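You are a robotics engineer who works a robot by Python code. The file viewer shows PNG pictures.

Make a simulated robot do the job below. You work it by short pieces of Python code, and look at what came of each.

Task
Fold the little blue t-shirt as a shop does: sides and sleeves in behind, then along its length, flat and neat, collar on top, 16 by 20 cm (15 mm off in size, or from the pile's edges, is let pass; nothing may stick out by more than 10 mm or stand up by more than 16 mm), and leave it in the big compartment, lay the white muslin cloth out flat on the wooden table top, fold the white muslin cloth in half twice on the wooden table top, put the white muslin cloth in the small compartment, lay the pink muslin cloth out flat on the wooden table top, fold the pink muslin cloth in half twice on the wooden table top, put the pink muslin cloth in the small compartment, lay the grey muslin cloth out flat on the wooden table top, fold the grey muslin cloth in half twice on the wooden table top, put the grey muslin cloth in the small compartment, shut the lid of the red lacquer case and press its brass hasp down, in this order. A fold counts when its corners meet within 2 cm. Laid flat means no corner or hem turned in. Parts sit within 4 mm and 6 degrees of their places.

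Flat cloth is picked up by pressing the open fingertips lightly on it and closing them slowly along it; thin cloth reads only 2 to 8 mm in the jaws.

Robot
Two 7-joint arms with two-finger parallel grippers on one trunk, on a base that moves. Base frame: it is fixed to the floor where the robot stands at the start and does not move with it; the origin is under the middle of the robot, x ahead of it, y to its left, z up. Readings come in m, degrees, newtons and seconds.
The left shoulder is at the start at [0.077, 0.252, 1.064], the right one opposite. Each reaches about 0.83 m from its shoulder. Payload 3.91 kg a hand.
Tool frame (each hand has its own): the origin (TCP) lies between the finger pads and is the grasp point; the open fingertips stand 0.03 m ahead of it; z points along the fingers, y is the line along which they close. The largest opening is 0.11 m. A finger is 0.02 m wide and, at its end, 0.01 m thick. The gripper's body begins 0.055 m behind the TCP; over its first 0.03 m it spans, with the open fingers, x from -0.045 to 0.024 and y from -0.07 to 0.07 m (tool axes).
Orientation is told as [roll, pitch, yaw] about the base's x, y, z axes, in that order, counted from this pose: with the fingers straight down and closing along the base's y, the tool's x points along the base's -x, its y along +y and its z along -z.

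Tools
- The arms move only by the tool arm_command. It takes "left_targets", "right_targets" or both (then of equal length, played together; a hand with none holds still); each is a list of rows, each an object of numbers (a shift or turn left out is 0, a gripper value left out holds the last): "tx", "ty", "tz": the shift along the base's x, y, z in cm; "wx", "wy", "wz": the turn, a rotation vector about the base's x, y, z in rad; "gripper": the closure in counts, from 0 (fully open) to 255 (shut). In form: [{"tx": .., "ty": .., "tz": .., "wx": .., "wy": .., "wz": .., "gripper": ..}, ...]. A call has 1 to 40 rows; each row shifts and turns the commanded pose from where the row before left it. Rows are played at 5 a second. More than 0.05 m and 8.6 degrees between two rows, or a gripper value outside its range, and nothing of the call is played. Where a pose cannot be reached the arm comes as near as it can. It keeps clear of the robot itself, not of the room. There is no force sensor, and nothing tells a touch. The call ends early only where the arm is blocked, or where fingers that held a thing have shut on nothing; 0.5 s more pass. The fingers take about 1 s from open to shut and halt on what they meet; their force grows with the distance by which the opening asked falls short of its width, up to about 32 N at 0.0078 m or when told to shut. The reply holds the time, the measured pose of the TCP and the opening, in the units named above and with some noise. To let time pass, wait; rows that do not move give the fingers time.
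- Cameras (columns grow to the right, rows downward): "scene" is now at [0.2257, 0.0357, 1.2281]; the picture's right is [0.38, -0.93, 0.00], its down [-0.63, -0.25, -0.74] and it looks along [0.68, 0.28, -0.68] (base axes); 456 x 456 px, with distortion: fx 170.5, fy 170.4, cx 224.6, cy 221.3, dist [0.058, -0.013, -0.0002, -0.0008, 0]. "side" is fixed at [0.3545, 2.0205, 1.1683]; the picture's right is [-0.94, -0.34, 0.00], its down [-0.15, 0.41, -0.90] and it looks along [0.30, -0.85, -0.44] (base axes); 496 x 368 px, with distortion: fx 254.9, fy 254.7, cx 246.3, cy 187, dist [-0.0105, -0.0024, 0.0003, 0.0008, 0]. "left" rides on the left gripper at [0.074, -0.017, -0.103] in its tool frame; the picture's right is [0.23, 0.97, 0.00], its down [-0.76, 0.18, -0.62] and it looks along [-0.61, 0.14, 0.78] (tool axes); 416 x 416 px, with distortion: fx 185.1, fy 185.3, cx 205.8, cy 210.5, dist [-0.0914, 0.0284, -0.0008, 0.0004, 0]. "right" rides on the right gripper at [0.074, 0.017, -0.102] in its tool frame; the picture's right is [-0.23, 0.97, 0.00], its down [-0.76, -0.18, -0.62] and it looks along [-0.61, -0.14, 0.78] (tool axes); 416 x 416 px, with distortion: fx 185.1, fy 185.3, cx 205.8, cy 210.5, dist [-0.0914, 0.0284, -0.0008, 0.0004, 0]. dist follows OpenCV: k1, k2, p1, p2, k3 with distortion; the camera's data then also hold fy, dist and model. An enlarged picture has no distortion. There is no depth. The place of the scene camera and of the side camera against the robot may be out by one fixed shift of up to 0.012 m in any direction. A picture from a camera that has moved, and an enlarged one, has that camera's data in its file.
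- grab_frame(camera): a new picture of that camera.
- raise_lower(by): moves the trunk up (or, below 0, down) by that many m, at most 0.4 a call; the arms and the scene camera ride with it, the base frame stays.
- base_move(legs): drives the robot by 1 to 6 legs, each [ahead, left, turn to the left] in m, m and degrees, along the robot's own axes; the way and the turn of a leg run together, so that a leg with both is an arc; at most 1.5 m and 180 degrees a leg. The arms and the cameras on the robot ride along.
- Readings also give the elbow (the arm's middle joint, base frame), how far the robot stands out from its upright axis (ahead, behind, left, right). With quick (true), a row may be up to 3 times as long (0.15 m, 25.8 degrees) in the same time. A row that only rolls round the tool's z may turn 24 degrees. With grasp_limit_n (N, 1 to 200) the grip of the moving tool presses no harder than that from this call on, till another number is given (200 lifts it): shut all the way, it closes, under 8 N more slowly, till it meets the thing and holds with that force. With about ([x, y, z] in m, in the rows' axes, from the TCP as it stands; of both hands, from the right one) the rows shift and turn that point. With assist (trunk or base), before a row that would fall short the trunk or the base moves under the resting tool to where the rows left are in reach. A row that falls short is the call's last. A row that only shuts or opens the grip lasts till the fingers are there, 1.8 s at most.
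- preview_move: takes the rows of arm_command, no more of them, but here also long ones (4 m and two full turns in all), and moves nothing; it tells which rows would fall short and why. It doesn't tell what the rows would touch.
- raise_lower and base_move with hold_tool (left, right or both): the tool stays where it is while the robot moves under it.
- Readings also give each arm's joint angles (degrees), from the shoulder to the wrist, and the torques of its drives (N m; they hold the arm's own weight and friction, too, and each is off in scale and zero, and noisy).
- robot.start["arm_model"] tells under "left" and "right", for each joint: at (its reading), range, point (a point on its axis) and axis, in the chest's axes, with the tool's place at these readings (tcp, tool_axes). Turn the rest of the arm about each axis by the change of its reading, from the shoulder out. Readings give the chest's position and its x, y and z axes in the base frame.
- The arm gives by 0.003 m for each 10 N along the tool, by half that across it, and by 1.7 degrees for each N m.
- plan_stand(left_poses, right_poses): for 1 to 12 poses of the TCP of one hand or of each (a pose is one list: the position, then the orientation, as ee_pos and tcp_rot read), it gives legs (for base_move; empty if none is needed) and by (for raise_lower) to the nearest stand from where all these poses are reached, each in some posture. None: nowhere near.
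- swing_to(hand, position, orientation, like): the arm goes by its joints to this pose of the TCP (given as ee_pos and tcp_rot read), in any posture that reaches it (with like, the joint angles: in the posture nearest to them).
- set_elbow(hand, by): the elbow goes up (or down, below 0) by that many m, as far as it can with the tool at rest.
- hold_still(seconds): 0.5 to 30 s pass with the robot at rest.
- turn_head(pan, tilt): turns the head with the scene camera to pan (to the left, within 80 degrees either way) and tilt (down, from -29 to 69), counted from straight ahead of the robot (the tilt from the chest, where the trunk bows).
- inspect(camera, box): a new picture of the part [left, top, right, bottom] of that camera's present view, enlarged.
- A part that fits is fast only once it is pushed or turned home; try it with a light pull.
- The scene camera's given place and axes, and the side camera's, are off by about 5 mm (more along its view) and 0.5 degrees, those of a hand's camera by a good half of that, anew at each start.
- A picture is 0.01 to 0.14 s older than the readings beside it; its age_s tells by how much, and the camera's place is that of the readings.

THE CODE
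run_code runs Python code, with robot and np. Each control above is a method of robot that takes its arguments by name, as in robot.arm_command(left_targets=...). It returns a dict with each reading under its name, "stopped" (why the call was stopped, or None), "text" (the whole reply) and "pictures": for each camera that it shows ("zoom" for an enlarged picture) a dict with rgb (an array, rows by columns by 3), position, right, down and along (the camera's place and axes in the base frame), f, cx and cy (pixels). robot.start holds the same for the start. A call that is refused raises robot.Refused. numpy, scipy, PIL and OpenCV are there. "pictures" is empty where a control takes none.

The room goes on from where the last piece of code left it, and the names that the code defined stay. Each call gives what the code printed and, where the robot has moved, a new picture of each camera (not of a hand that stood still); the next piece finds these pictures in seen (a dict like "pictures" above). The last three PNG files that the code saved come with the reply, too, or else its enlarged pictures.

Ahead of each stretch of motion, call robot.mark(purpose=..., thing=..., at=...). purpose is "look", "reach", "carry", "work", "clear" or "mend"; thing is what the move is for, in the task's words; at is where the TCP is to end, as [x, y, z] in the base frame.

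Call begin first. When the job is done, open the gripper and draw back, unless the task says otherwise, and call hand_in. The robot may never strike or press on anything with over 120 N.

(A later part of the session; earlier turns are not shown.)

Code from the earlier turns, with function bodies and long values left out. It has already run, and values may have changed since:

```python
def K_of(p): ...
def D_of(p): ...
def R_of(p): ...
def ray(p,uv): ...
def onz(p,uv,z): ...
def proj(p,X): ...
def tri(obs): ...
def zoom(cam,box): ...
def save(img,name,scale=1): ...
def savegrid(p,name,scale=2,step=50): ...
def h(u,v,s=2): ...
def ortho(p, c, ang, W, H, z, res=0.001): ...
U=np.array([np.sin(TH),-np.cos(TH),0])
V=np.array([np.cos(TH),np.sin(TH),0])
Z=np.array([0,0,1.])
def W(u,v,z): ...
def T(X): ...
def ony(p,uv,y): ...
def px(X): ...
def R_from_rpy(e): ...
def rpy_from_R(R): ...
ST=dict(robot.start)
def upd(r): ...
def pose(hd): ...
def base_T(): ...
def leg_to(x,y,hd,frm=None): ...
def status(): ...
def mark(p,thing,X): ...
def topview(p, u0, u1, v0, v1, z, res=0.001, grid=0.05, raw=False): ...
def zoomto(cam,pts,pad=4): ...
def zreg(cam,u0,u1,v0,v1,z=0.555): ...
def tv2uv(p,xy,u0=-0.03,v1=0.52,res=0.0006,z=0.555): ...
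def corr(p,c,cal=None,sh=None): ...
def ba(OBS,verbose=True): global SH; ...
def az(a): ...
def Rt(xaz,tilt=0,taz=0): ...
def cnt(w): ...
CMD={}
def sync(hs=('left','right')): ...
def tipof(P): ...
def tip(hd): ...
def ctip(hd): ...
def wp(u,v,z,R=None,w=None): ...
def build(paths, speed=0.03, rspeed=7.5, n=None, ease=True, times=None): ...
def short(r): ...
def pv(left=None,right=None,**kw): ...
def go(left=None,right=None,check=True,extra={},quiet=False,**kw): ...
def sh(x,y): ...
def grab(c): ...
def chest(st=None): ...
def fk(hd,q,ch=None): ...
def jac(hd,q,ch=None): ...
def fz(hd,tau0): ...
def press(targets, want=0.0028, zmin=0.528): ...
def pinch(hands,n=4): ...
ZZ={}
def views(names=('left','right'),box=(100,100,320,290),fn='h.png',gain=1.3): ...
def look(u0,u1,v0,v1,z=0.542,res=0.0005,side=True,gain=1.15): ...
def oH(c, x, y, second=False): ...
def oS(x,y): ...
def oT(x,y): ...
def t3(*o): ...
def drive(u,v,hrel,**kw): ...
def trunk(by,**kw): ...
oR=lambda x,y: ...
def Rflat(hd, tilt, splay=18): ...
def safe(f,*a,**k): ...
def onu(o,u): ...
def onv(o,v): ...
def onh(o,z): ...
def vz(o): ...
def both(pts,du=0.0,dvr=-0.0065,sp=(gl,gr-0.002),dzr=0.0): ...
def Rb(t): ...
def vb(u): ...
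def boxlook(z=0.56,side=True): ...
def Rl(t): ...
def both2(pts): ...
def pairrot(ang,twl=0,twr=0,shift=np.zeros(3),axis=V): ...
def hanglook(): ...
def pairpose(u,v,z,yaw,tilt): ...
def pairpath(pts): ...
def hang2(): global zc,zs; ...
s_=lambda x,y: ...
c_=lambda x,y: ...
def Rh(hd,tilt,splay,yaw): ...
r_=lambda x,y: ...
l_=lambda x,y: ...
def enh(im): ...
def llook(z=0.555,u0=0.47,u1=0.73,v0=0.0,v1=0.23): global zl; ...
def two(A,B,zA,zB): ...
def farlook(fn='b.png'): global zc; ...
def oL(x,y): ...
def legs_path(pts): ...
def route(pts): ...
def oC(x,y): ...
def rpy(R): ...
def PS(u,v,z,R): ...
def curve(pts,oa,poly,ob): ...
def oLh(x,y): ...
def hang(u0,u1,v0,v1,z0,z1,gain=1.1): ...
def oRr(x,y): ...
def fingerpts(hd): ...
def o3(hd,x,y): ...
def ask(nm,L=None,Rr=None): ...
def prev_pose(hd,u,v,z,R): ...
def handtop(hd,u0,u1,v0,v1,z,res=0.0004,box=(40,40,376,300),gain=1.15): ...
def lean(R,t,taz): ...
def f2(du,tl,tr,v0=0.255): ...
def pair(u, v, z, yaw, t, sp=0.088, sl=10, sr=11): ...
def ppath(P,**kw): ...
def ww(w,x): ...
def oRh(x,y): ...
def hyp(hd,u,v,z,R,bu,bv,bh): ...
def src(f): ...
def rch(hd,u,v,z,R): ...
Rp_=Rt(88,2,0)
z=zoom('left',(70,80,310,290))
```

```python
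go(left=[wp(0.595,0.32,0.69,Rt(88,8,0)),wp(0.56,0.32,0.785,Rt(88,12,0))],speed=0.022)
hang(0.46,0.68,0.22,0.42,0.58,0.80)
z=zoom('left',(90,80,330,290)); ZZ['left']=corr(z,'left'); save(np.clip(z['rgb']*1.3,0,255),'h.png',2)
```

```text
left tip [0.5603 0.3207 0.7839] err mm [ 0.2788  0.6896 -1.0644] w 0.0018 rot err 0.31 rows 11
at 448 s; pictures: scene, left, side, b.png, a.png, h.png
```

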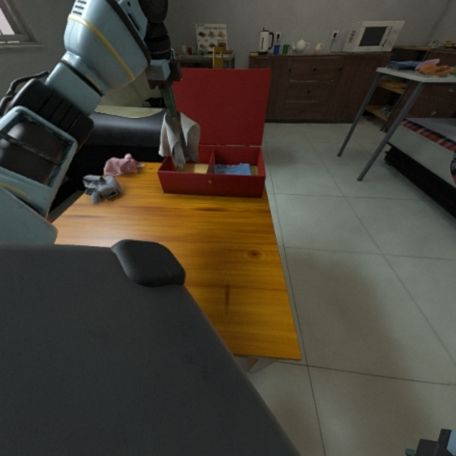

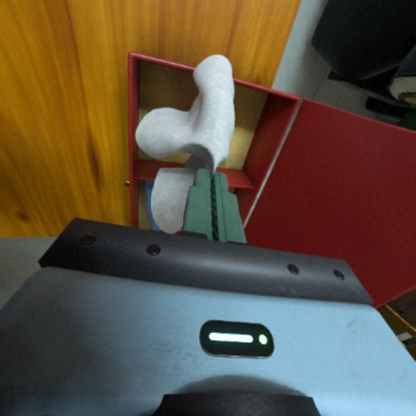

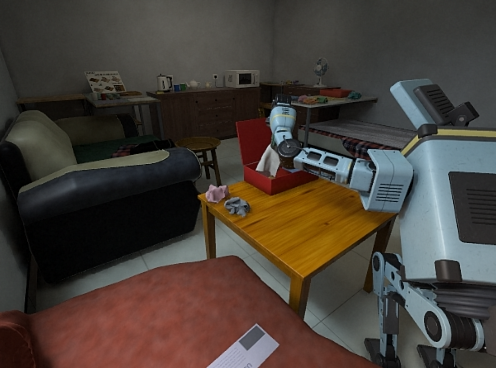

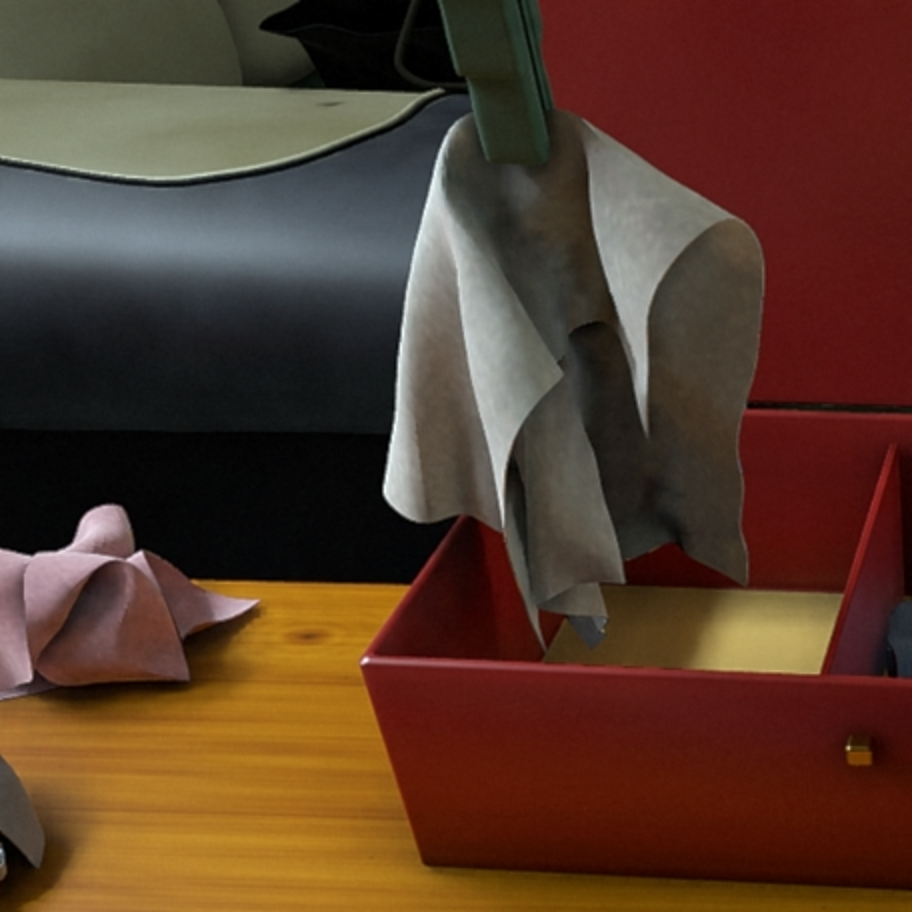

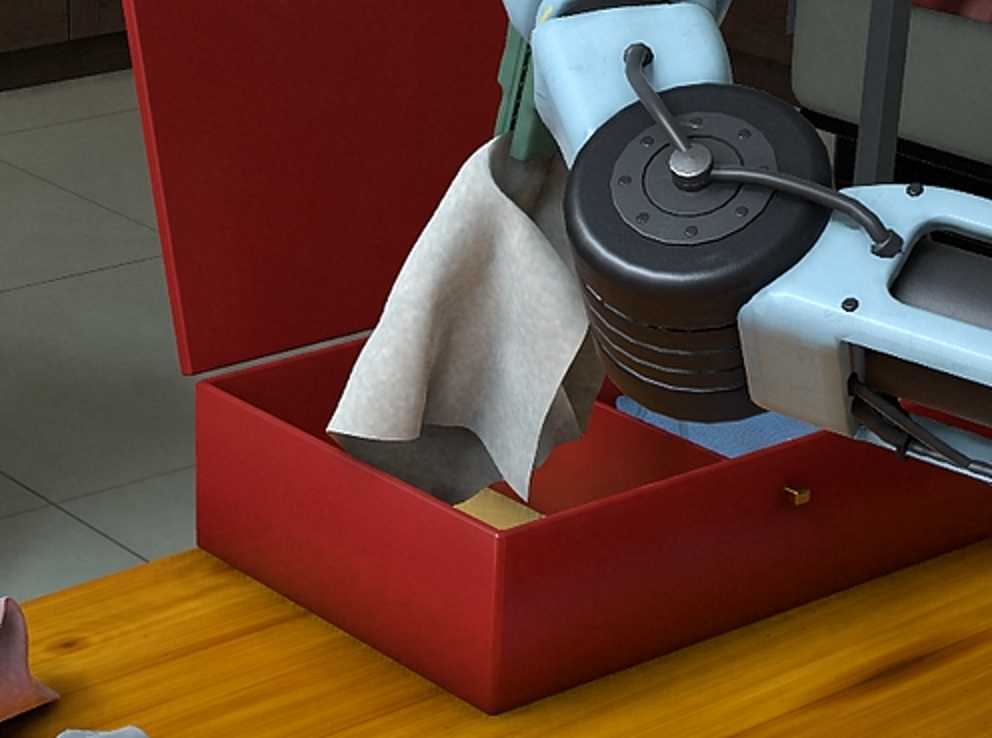

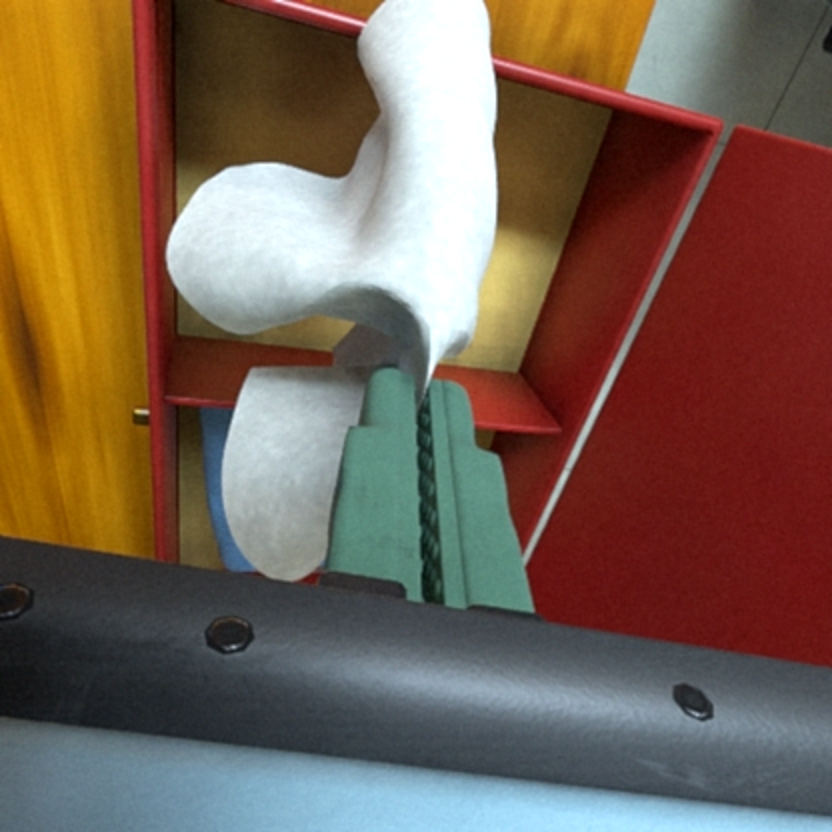

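```python
mark('mend','white muslin cloth',W(0.25,0.32,0.90))
trunk(0.25,hold_tool='left')
go(left=[wp(0.53,0.32,0.86,Rt(88,14,0)),wp(0.40,0.32,0.90,Rt(88,16,0)),wp(0.24,0.32,0.90,Rt(88,18,0))],speed=0.035)
drive(-0.292,0.27,-90,hold_tool='left')
r=upd(robot.turn_head(pan=0,tilt=50))
status()
hang(0.12,0.36,0.20,0.44,0.66,0.92)
```

```text
Traceback (most recent call last):
  File "code193", line 3, in <module>
    go(left=[wp(0.53,0.32,0.86,Rt(88,14,0)),wp(0.40,0.32,0.90,Rt(88,16,0)),wp(0.24,0.32,0.90,Rt(88,18,0))],speed=0.035)
    ~~^^^^^^^^^^^^^^^^^^^^^^^^^^^^^^^^^^^^^^^^^^^^^^^^^^^^^^^^^^^^^^^^^^^^^^^^^^^^^^^^^^^^^^^^^^^^^^^^^^^^^^^^^^^^^^^^^
  File "code14", line 65, in go
    if short(r): raise RuntimeError('preview: '+r['text'])
                 ^^^^^^^^^^^^^^^^^^^^^^^^^^^^^^^^^^^^^^^^^
RuntimeError: preview: left hand would fall short: row 13 (row 13: joint 4 at its end (1 is at the shoulder); short by 0.015 m and 0.0 degrees; the last pose is in reach with the trunk moved by -0.1 m; with assist the robot looks for a place from which the rows are in reach)
at 452 s; pictures: scene, right, side
```

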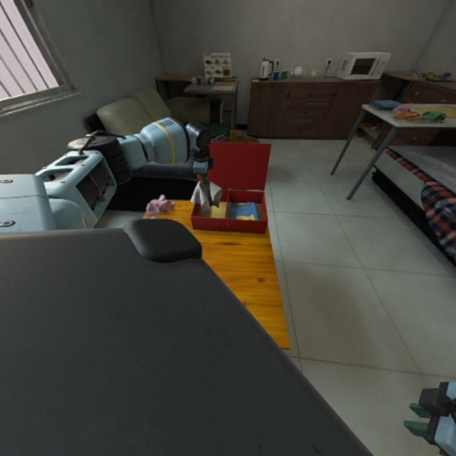

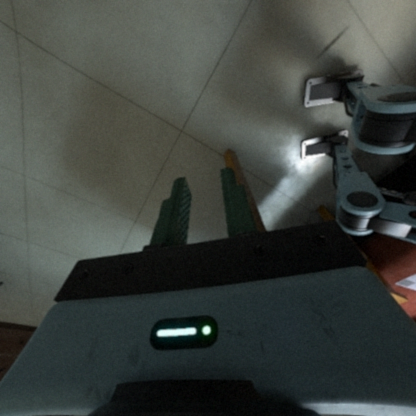

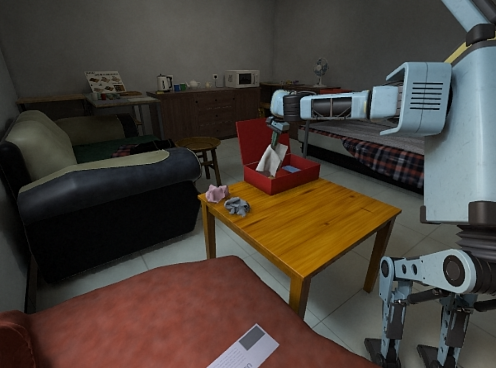

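```python
mark('mend','white muslin cloth',W(0.33,0.32,0.88))
go(left=[wp(0.535,0.32,0.865,Rt(88,14,0)),wp(0.43,0.32,0.885,Rt(88,17,0)),wp(0.33,0.32,0.88,Rt(88,20,0))],speed=0.035)
drive(-0.292,0.27,-90,hold_tool='left')
r=upd(robot.turn_head(pan=0,tilt=50))
status()
hang(0.22,0.44,0.20,0.44,0.64,0.90)
```

```text
left tip [0.3297 0.3201 0.881 ] err mm [-0.2824  0.0811  1.0094] w 0.0018 rot err 0.53 rows 10
t 463.4 stopped None base [ -0.2934   0.2688 -89.8   ] chest [-0.2336  0.2726  1.0729] travel [-0.325, 0.189]
left [0.32   0.3214 0.9095] w 0.0018 q [115.9, 15.9, -76.6, 84.5, 64.5, -92.3, -27.3] elbow [0.1088 0.5901 1.033 ]
right [0.1679 0.0702 0.69  ] w 0.0273 q [75.2, 40.4, -61.8, 107.5, 55.8, -94.3, -32.7] elbow [-0.0199 -0.1737  0.874 ]
at 464 s; pictures: scene, right, left, side, b.png, a.png
```

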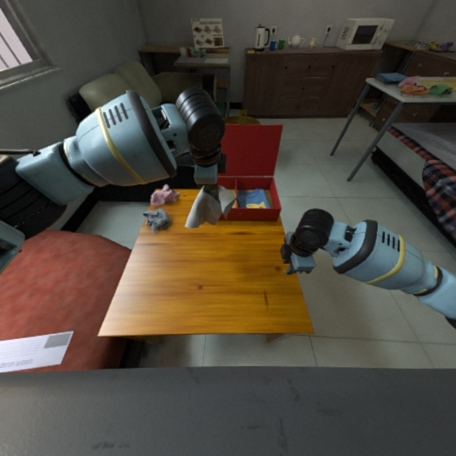

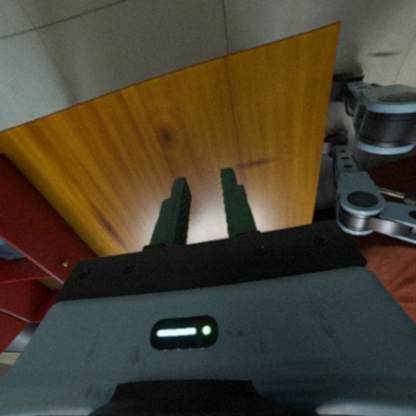

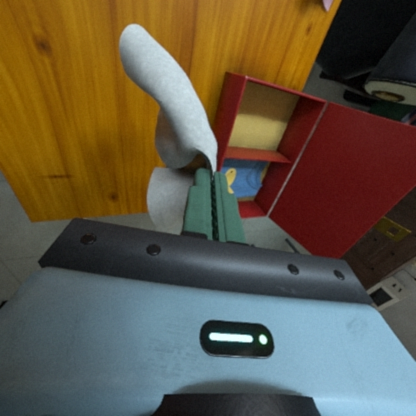

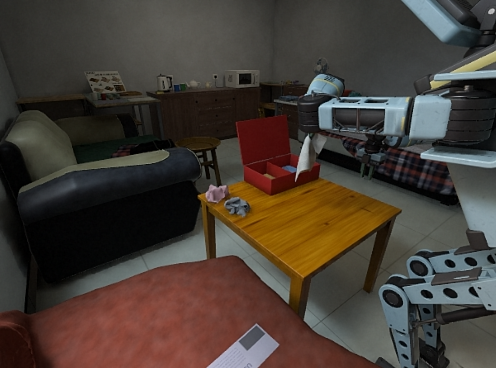

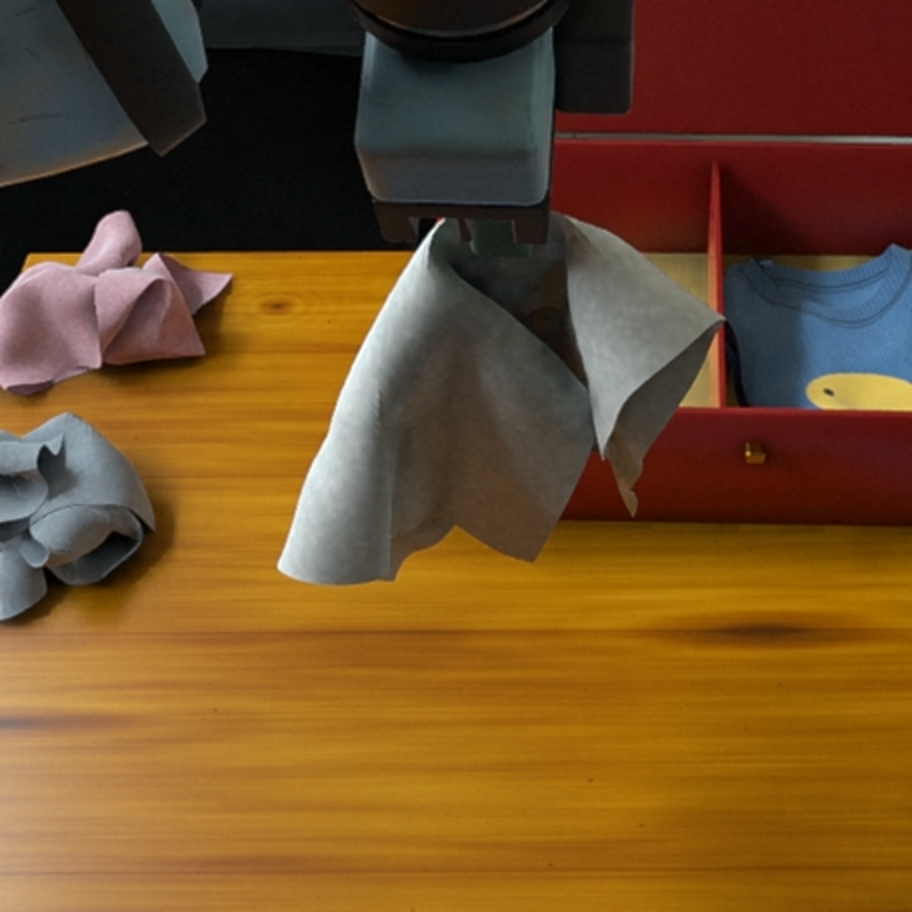

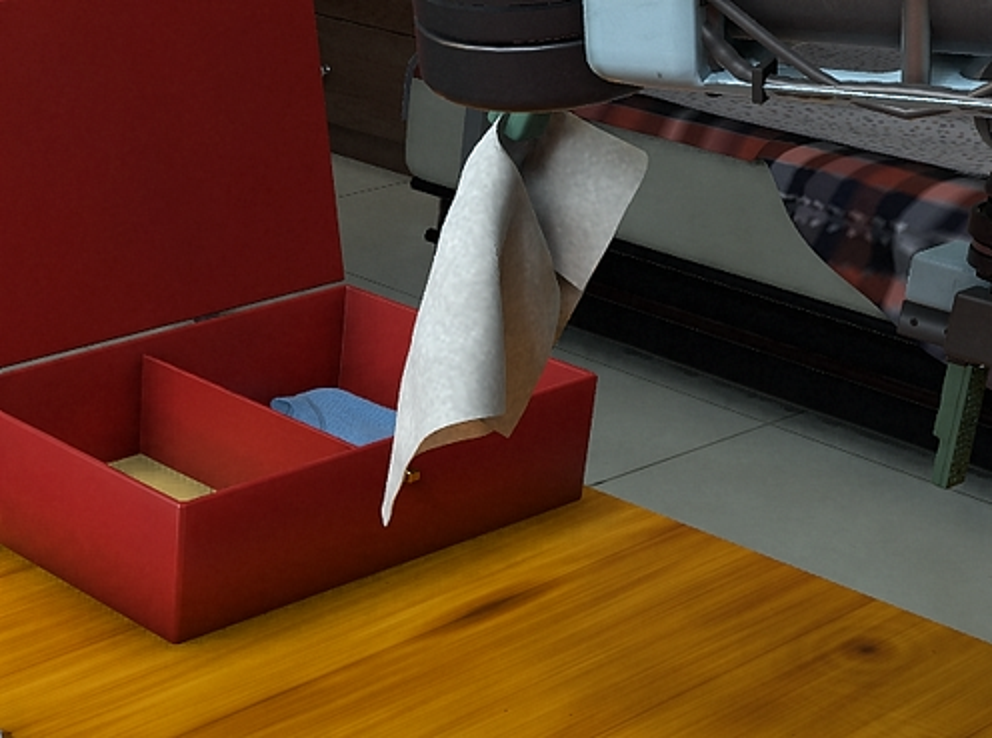

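```python
print('C1',t3(oC(602,457),oS(582,290)))
print('C3',t3(oC(532,562),oS(510,437)))
print('arch',t3(oC(722,319),oS(648,158)))
print('grip',t3(oC(500,253),oS(515,140)), tip('left'))
for z in (0.68,0.70,0.72,0.74): 
    X=onh(oC(634,516),z); print(z,X.round(3),np.linalg.norm(X-tip('left')).round(3), (proj(ZZ['side'],W(*X)[None])[0]*2).round())
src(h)
```

```text
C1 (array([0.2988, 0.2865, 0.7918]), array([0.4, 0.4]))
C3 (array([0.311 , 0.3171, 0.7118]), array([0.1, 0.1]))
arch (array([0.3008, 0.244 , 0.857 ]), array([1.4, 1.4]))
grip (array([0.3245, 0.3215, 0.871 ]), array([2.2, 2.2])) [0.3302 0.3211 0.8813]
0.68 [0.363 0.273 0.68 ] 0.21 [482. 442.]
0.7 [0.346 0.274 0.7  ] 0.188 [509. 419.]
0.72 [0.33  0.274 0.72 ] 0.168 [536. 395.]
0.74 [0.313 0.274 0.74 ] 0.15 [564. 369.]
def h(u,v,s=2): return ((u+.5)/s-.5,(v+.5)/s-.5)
at 464 s; pictures: none, as the robot has not moved
```

```python
mark('reach','white muslin cloth',W(0.335,0.27,0.72))
Rg=Rt(270,88,90)
path=[wp(0.26,0.11,0.69,Rt(270,45,90),0.04),wp(0.335,0.185,0.705,Rg,0.045)]
pv(right=path,speed=0.035)
go(right=path,speed=0.035)
z=zoom('right',(100,110,320,330)); ZZ['right']=corr(z,'right'); save(np.clip(z['rgb']*1.4,0,255),'h.png',2)
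hang(0.22,0.44,0.16,0.40,0.64,0.90)
```

```text
preview 14 rows: right hand would fall short: row 14 (row 14: the arm is stretched; short by 0.007 m and 2.0 degrees; the last pose is in reach with the trunk moved by -0.1 m; with assist the robot looks for a place from which the rows are in reach)
Traceback (most recent call last):
  File "code196", line 5, in <module>
    go(right=path,speed=0.035)
    ~~^^^^^^^^^^^^^^^^^^^^^^^^
  File "code14", line 65, in go
    if short(r): raise RuntimeError('preview: '+r['text'])
                 ^^^^^^^^^^^^^^^^^^^^^^^^^^^^^^^^^^^^^^^^^
RuntimeError: preview: right hand would fall short: row 14 (row 14: the arm is stretched; short by 0.007 m and 2.0 degrees; the last pose is in reach with the trunk moved by -0.1 m; with assist the robot looks for a place from which the rows are in reach)
at 464 s; pictures: scene, side
```

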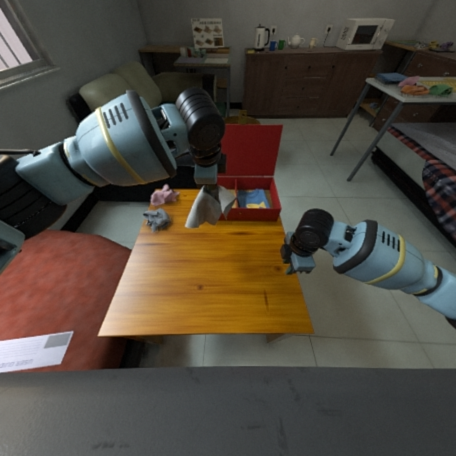

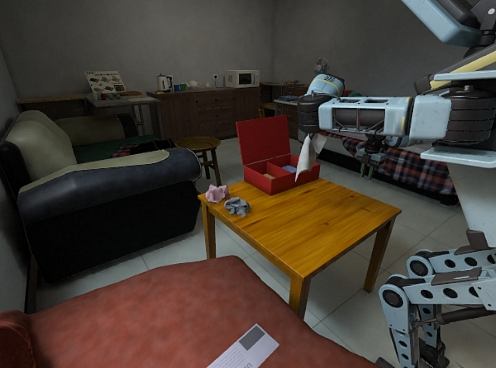

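```python
mark('reach','white muslin cloth',W(0.25,0.27,0.75))
Rg=Rt(270,88,90)
path=[wp(0.21,0.11,0.70,Rt(270,45,90),0.04),wp(0.245,0.185,0.735,Rg,0.045)]
lp=[wp(0.285,0.32,0.895),wp(0.24,0.32,0.91)]
go(right=path,left=lp,speed=0.035)
z=zoom('right',(100,110,320,330)); ZZ['right']=corr(z,'right'); save(np.clip(z['rgb']*1.4,0,255),'h.png',2)
hang(0.14,0.34,0.16,0.40,0.68,0.93)
```

```text
left tip [0.2403 0.3203 0.9095] err mm [ 0.319   0.3402 -0.4906] w 0.0018 rot err 0.0 rows 14
right tip [0.2454 0.1853 0.7354] err mm [0.4025 0.2687 0.3558] w 0.0442 rot err 0.15 rows 14
at 468 s; pictures: scene, right, left, side, h.png, b.png, a.png
```

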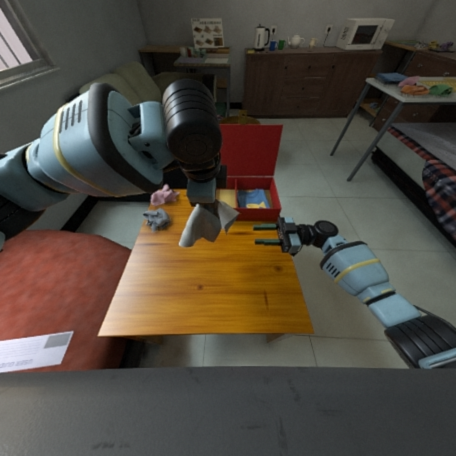

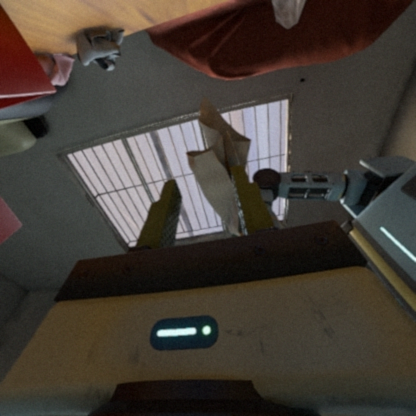

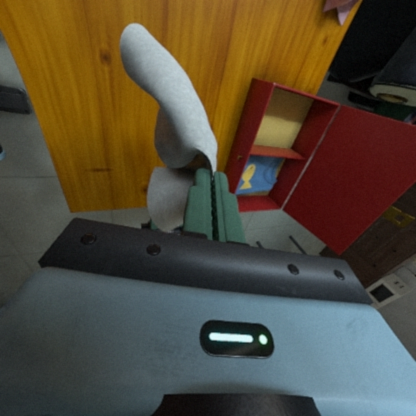

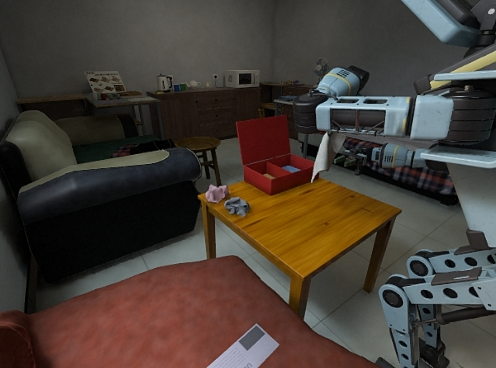

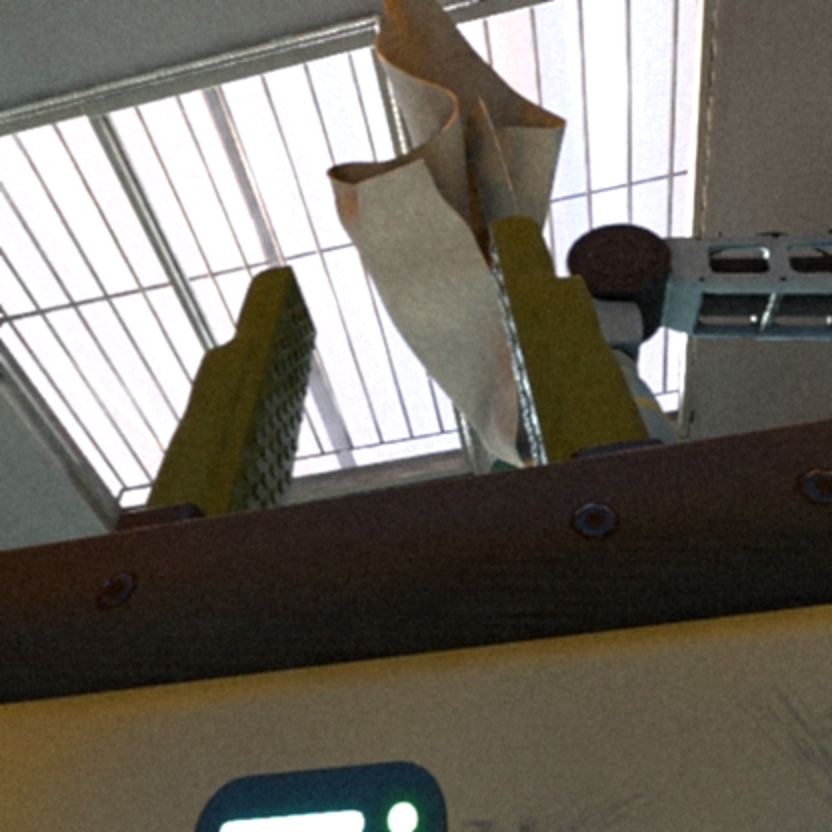

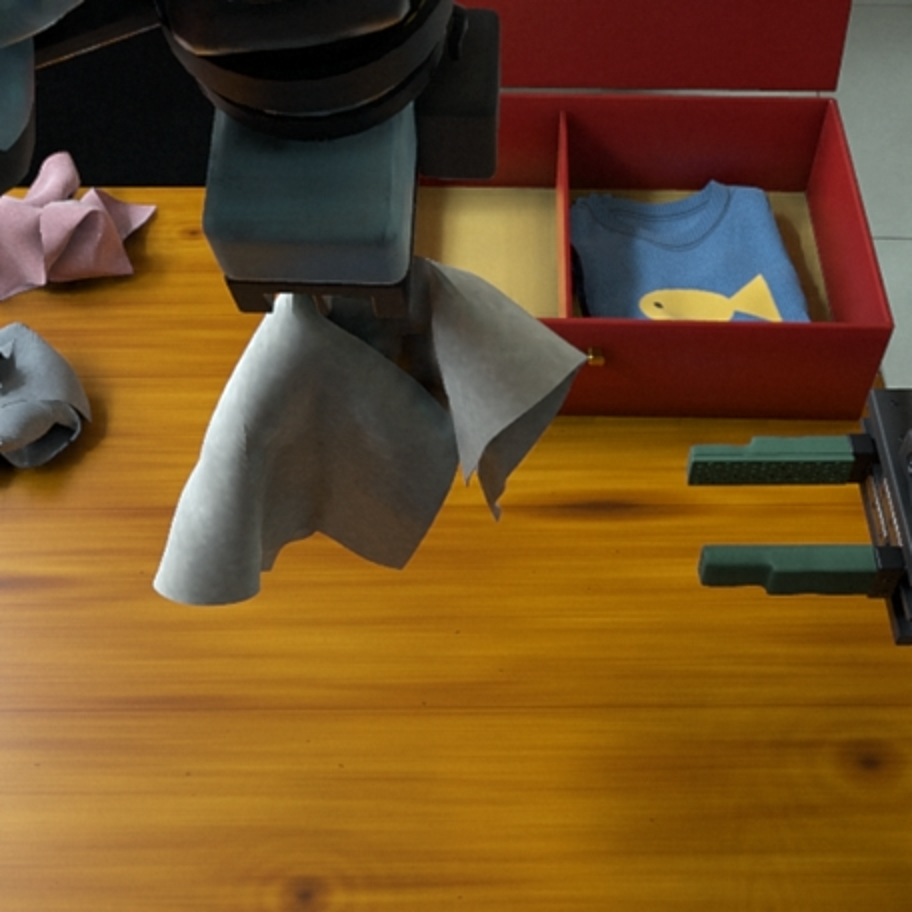

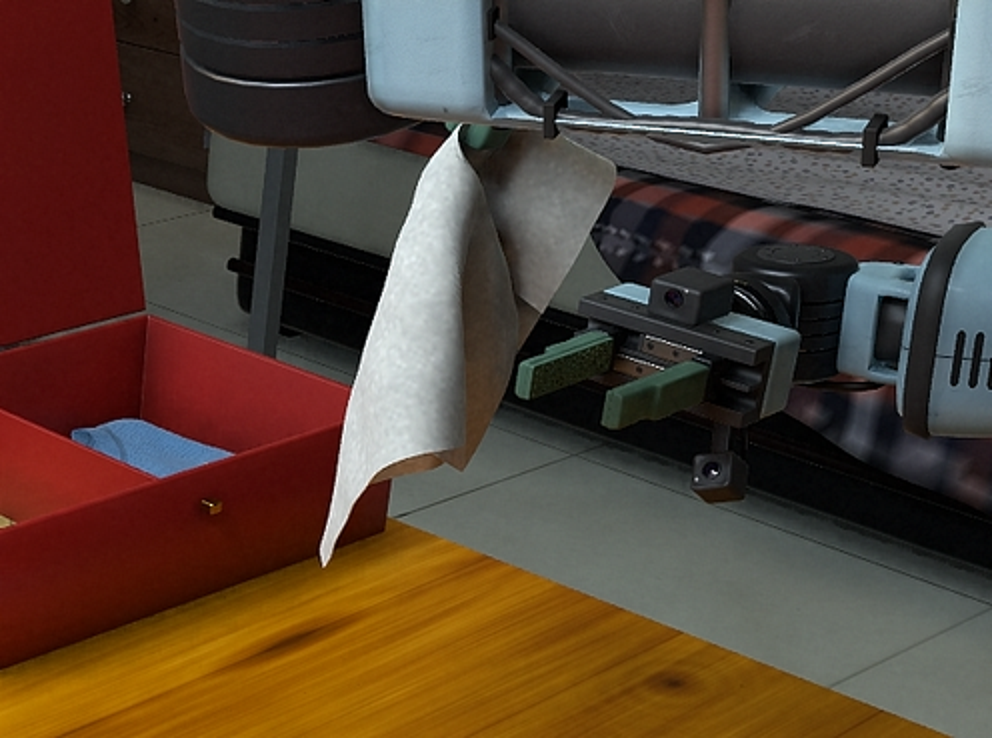

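```python
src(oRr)
X,e=t3(oC(497,519),oRr(422,160)); print(X,e)
print(proj(ZZ['scene'],fingerpts('right'))*2)
curve([(440,195),(470,232),(495,280)],oRr,[(497,519),(503,490),(512,468),(560,410),(585,360)],oC)
curve([(390,172),(355,183),(330,172)],oRr,[(497,519),(485,495),(478,470),(470,440)],oC)
z=zoom('right',(170,125,250,205)); save(np.clip(z['rgb']*1.5,0,255),'c.png',2)
z=zoomto('scene',[W(*X)+d for d in (0.03*U,-0.03*U,0.03*V,-0.03*V,0.05*Z)]); save(np.clip(z['rgb']*1.3,0,255),'d.png',2)
```

```text
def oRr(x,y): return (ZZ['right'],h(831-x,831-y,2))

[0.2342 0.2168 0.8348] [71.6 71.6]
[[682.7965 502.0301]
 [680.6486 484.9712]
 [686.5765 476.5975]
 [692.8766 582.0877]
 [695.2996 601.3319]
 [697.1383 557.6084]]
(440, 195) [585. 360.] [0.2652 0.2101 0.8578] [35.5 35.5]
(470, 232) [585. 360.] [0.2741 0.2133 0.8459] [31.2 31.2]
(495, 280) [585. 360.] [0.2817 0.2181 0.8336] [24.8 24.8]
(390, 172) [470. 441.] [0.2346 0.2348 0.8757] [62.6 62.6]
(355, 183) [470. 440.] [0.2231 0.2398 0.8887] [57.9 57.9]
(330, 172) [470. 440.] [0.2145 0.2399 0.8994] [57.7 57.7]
at 468 s; pictures: c.png, d.png
```

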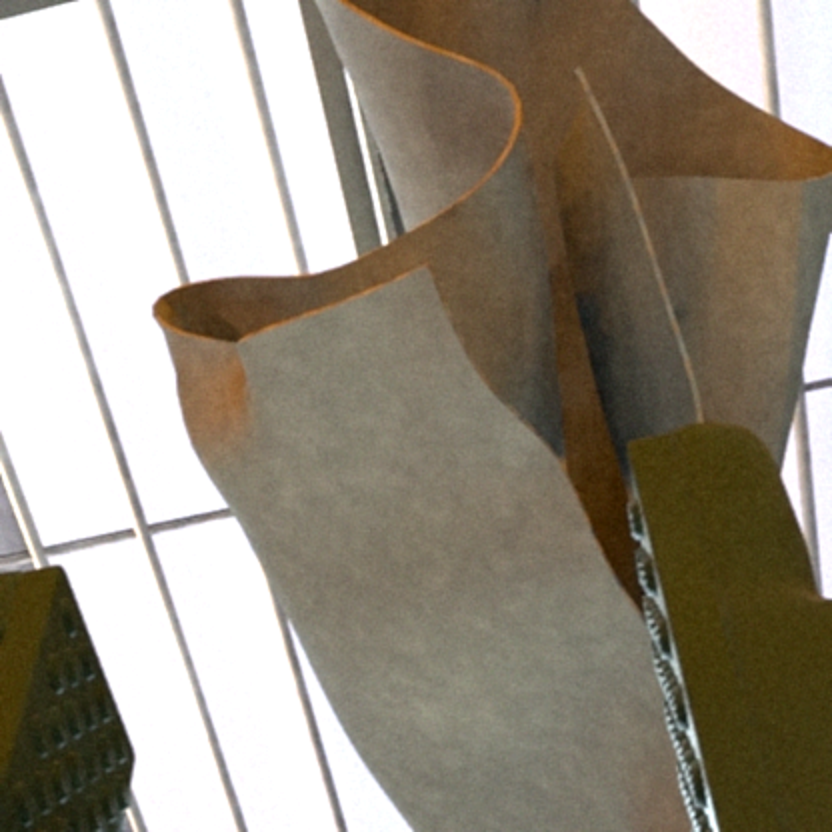

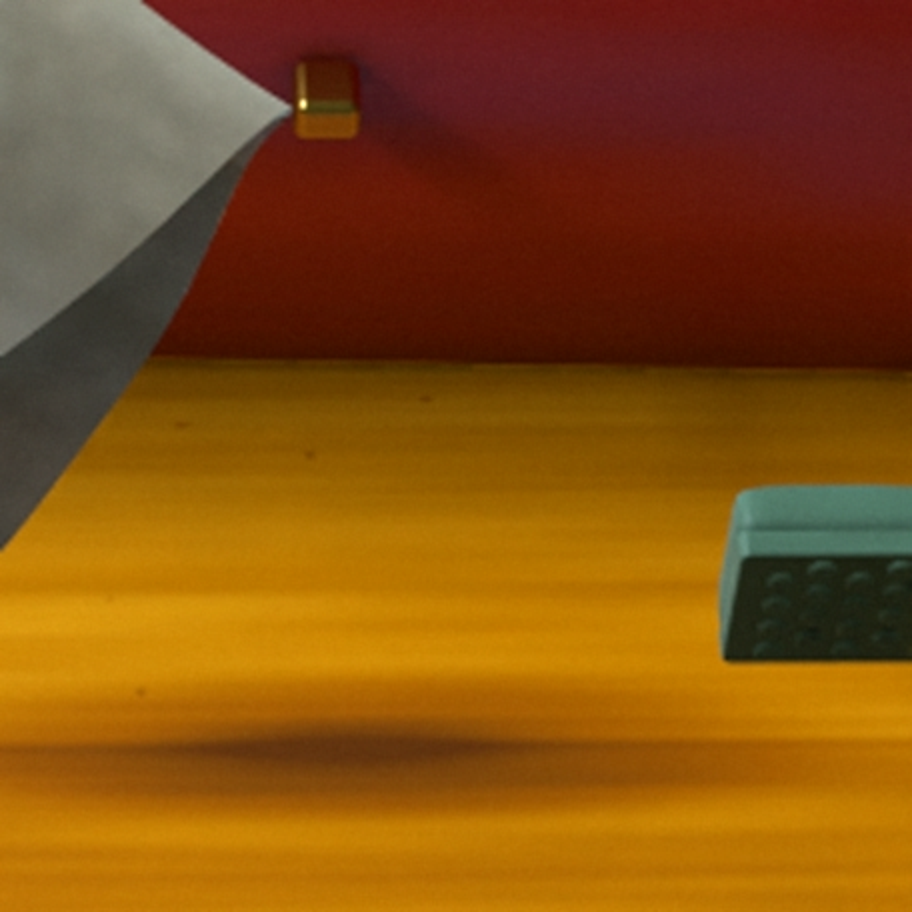

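```python
def oRh(x,y): return (ZZ['right'],h(x,y,2))
X,e=t3(oC(497,519),oRh(422,160)); print(X,e)
curve([(440,195),(470,232),(495,280)],oRh,[(497,519),(503,490),(512,468),(560,410),(585,360)],oC)
curve([(390,172),(355,183),(330,172)],oRh,[(497,519),(485,495),(478,470),(470,440)],oC)
print('C3',t3(oC(402,569),oRh(480,97)),t3(oC(402,569),oS(462,470)))
```

```text
[0.2409 0.2741 0.743 ] [4.1 4.1]
(440, 195) [497. 519.] [0.2353 0.2737 0.755 ] [1.8 1.8]
(470, 232) [497. 519.] [0.2262 0.2735 0.7703] [0.4 0.4]
(495, 280) [500. 504.] [0.2196 0.2723 0.7908] [0.1 0.1]
(390, 172) [495. 514.] [0.2492 0.2742 0.742 ] [0. 0.]
(355, 183) [482. 486.] [0.263  0.2796 0.7449] [0.1 0.1]
(330, 172) [481. 480.] [0.2708 0.2805 0.7394] [0.1 0.1]
C3 (array([0.2169, 0.3154, 0.7379]), array([4.8, 4.8])) (array([0.2212, 0.315 , 0.7399]), array([0.1, 0.1]))
at 468 s; pictures: none, as the robot has not moved
```

```python
def oCc(x,y): return oC(x-6,y+17)
X,e=t3(oCc(497,519),oRh(422,160)); print(X,e)
curve([(440,195),(470,232),(495,280)],oRh,[(497,519),(503,490),(512,468),(560,410),(585,360)],oCc)
curve([(390,172),(355,183),(330,172)],oRh,[(497,519),(485,495),(478,470),(470,440)],oCc)
print('C3',t3(oCc(402,569),oRh(480,97)))
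```

```text
[0.2378 0.2759 0.7411] [0.1 0.1]
(440, 195) [499. 509.] [0.2339 0.275  0.7544] [0. 0.]
(470, 232) [500. 503.] [0.2258 0.2746 0.7705] [0. 0.]
(495, 280) [505. 486.] [0.2197 0.273  0.7913] [0. 0.]
(390, 172) [484. 492.] [0.25   0.2816 0.7446] [0. 0.]
(355, 183) [477. 465.] [0.2638 0.285  0.7468] [0. 0.]
(330, 172) [475. 459.] [0.2717 0.2859 0.741 ] [0.1 0.1]
C3 (array([0.2136, 0.3176, 0.7364]), array([1., 1.]))
at 468 s; pictures: none, as the robot has not moved
```

```python
Rg=Rt(240,98,60)
go(left=[wp(0.24,0.32,0.91,Rt(128,20,40))],right=[wp(0.243,0.238,0.742,Rg,0.04)],speed=0.03,rspeed=5)
z=zoom('right',(140,90,280,230)); ZZ['right']=corr(z,'right'); save(np.clip(z['rgb']*1.4,0,255),'h.png',2)
hang(0.20,0.32,0.20,0.36,0.70,0.82)
print((proj(ZZ['scene'],fingerpts('right'))*2).round())
```

```text
left tip [0.2402 0.32   0.9094] err mm [ 0.2133 -0.0423 -0.5897] w 0.0018 rot err 0.29 rows 10
right tip [0.2435 0.2375 0.7416] err mm [ 0.5214 -0.5291 -0.3731] w 0.0411 rot err 0.15 rows 10
[[703. 457.]
 [721. 429.]
 [719. 413.]
 [624. 580.]
 [604. 611.]
 [638. 538.]]
at 471 s; pictures: scene, right, left, side, h.png, b.png, a.png
```

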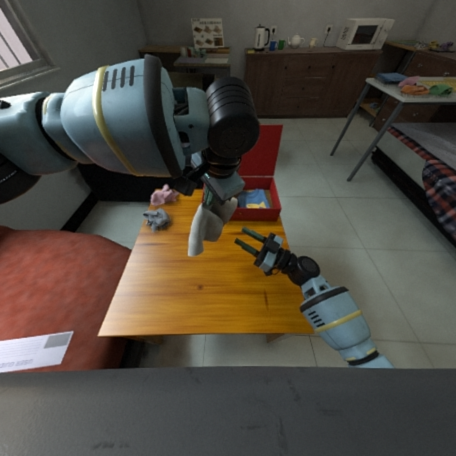

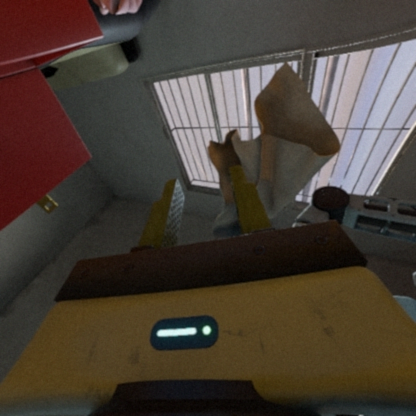

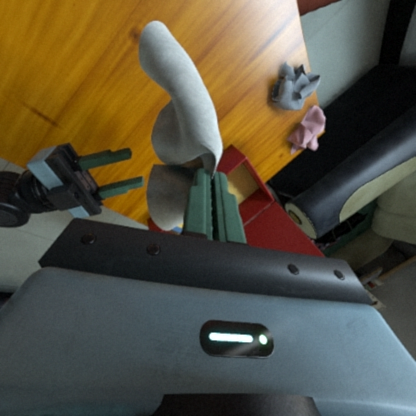

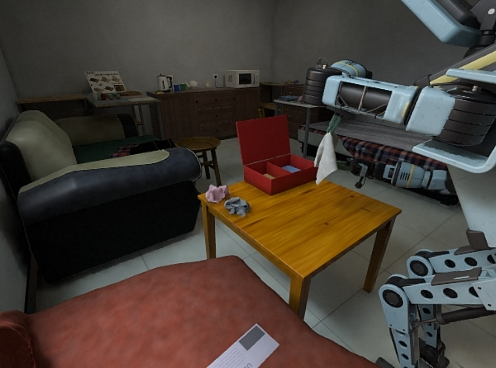

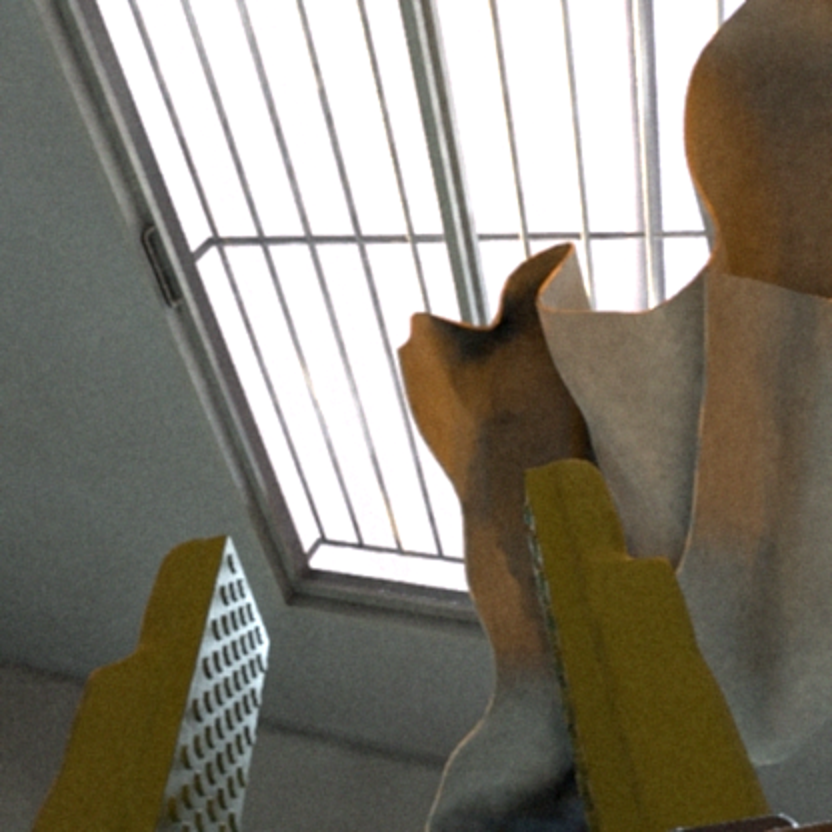

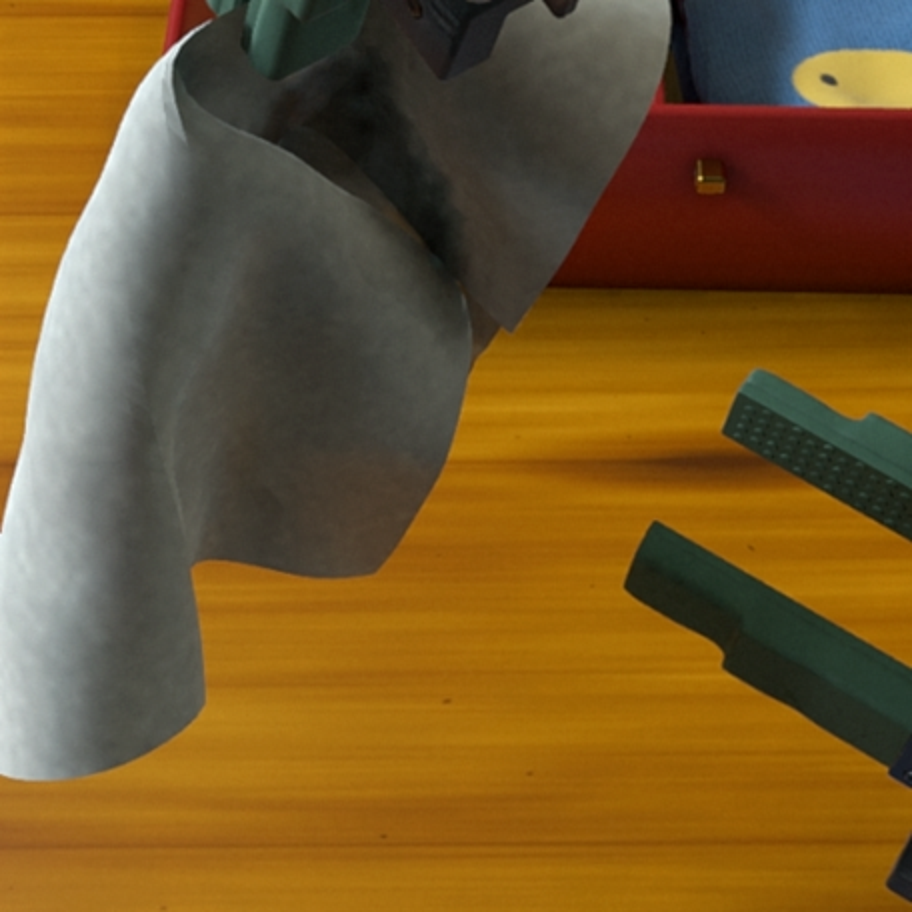

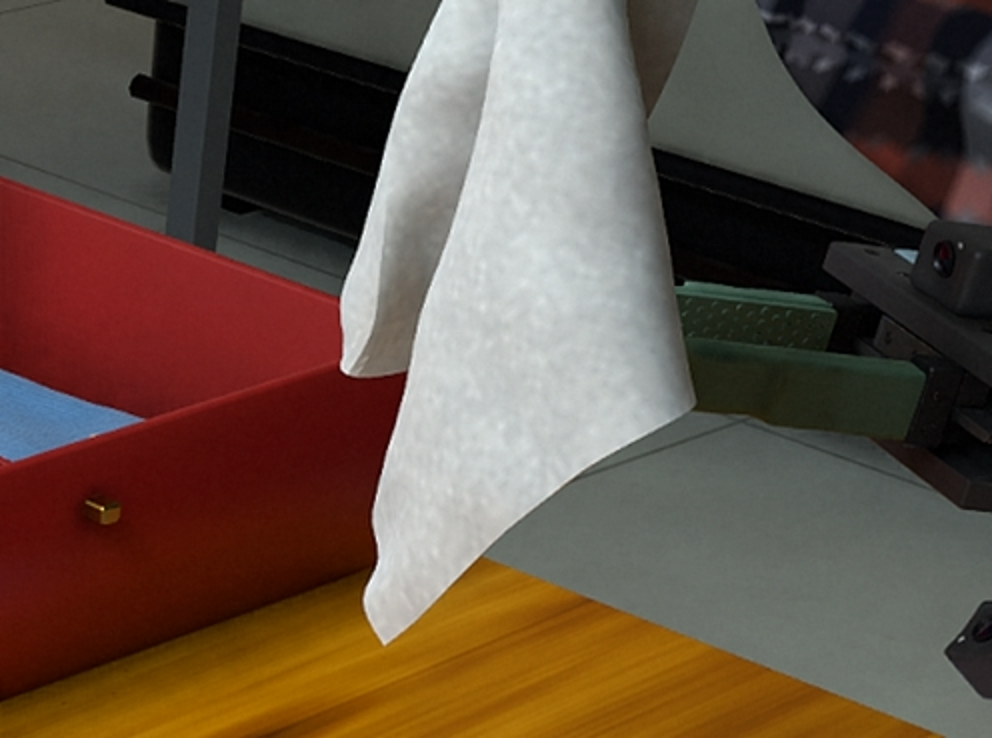

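```python
def oCc(x,y): return oC(x-20,y+25)
print('C3',t3(oCc(377,572),oRh(710,265)))
print('C1',t3(oCc(512,331),oS(648,118)))
pc,Rc=pose('right')
def tool(hd,X): 
    p,R=pose(hd); return (R.T@(W(*X)-p)-np.array([0,0,0.03])).round(4)
for nm,a in [('C2',(415,314)),('kink',(399,350)),('hem',(490,328)),('loop',(570,244))]:
  for z in (0.735,0.741,0.747):
    X=onh(oRh(*a),z); print(nm,z,X.round(4),np.linalg.norm(X-tip('left')).round(3),tool('right',X),(proj(ZZ['scene'],W(*X)[None])[0]*2+[20,-25]).round(),(proj(ZZ['side'],W(*X)[None])[0]*2).round())
z=zoom('left',(90,130,230,250)); ZZ['left']=corr(z,'left'); save(np.clip(z['rgb']*1.3,0,255),'c.png',2)
```

```text
C3 (array([0.2178, 0.3118, 0.7369]), array([0.8, 0.8]))
C1 (array([0.2226, 0.2809, 0.8278]), array([3.7, 3.7]))
C2 0.735 [0.2628 0.2908 0.735 ] 0.178 [0.0144 0.0101 0.0543] [468. 422.] [474. 400.]
C2 0.741 [0.2696 0.3014 0.741 ] 0.172 [0.0103 0.0094 0.0676] [425. 385.] [435. 383.]
C2 0.747 [0.2765 0.312  0.747 ] 0.167 [0.0061 0.0088 0.0809] [381. 347.] [396. 365.]
kink 0.735 [0.2599 0.2791 0.735 ] 0.18 [0.0128 0.0067 0.0429] [516. 431.] [507. 394.]
kink 0.741 [0.2666 0.2889 0.741 ] 0.173 [0.0085 0.0058 0.0554] [476. 395.] [470. 376.]
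kink 0.747 [0.2732 0.2986 0.747 ] 0.167 [0.0042 0.005  0.0679] [436. 358.] [434. 358.]
hem 0.735 [0.2465 0.2871 0.735 ] 0.178 [0.0128 0.0223 0.0431] [483. 477.] [527. 414.]
hem 0.741 [0.2522 0.2975 0.741 ] 0.17 [0.0086 0.0225 0.0556] [439. 443.] [492. 397.]
hem 0.747 [0.2579 0.3078 0.747 ] 0.164 [0.0043 0.0228 0.0681] [396. 409.] [456. 380.]
loop 0.735 [0.2438 0.3164 0.735 ] 0.174 [0.0162 0.0394 0.0668] [360. 486.] [472. 440.]
loop 0.741 [0.2493 0.3288 0.741 ] 0.169 [0.0122 0.0408 0.081 ] [308. 453.] [432. 424.]
loop 0.747 [0.2548 0.3412 0.747 ] 0.164 [0.0082 0.0423 0.0952] [255. 420.] [391. 409.]
at 471 s; pictures: c.png
```

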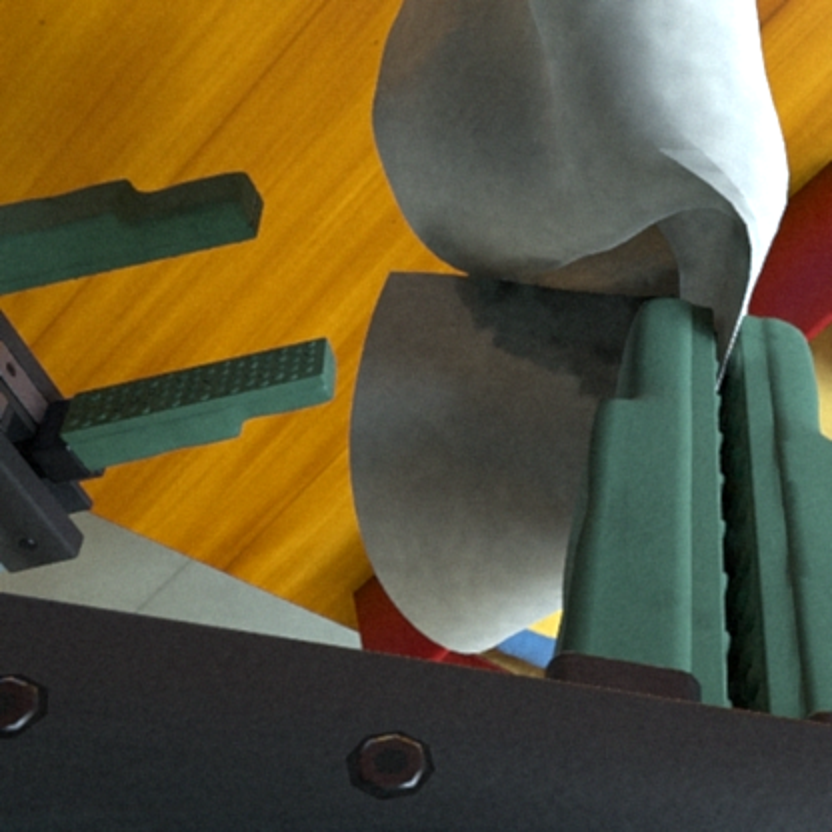

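```python
Z1=ZZ['right']
def adv(hd,x,y,z,R=None,w=None):
    p,R0=CMD[hd]; return (tipof(CMD[hd])+R0@np.array([x,y,z]),R,w)
go(right=[adv('right',0,0.003,0.035,w=0.034)],speed=0.02)
z=zoom('right',(140,90,280,230)); ZZ['right']=corr(z,'right'); save(np.clip(z['rgb']*1.4,0,255),'h.png',2)
```

```text
right tip [0.258  0.2702 0.7467] err mm [ 0.2688  0.6472 -0.1923] w 0.0343 rot err 0.23 rows 4
at 472 s; pictures: scene, right, side, h.png
```

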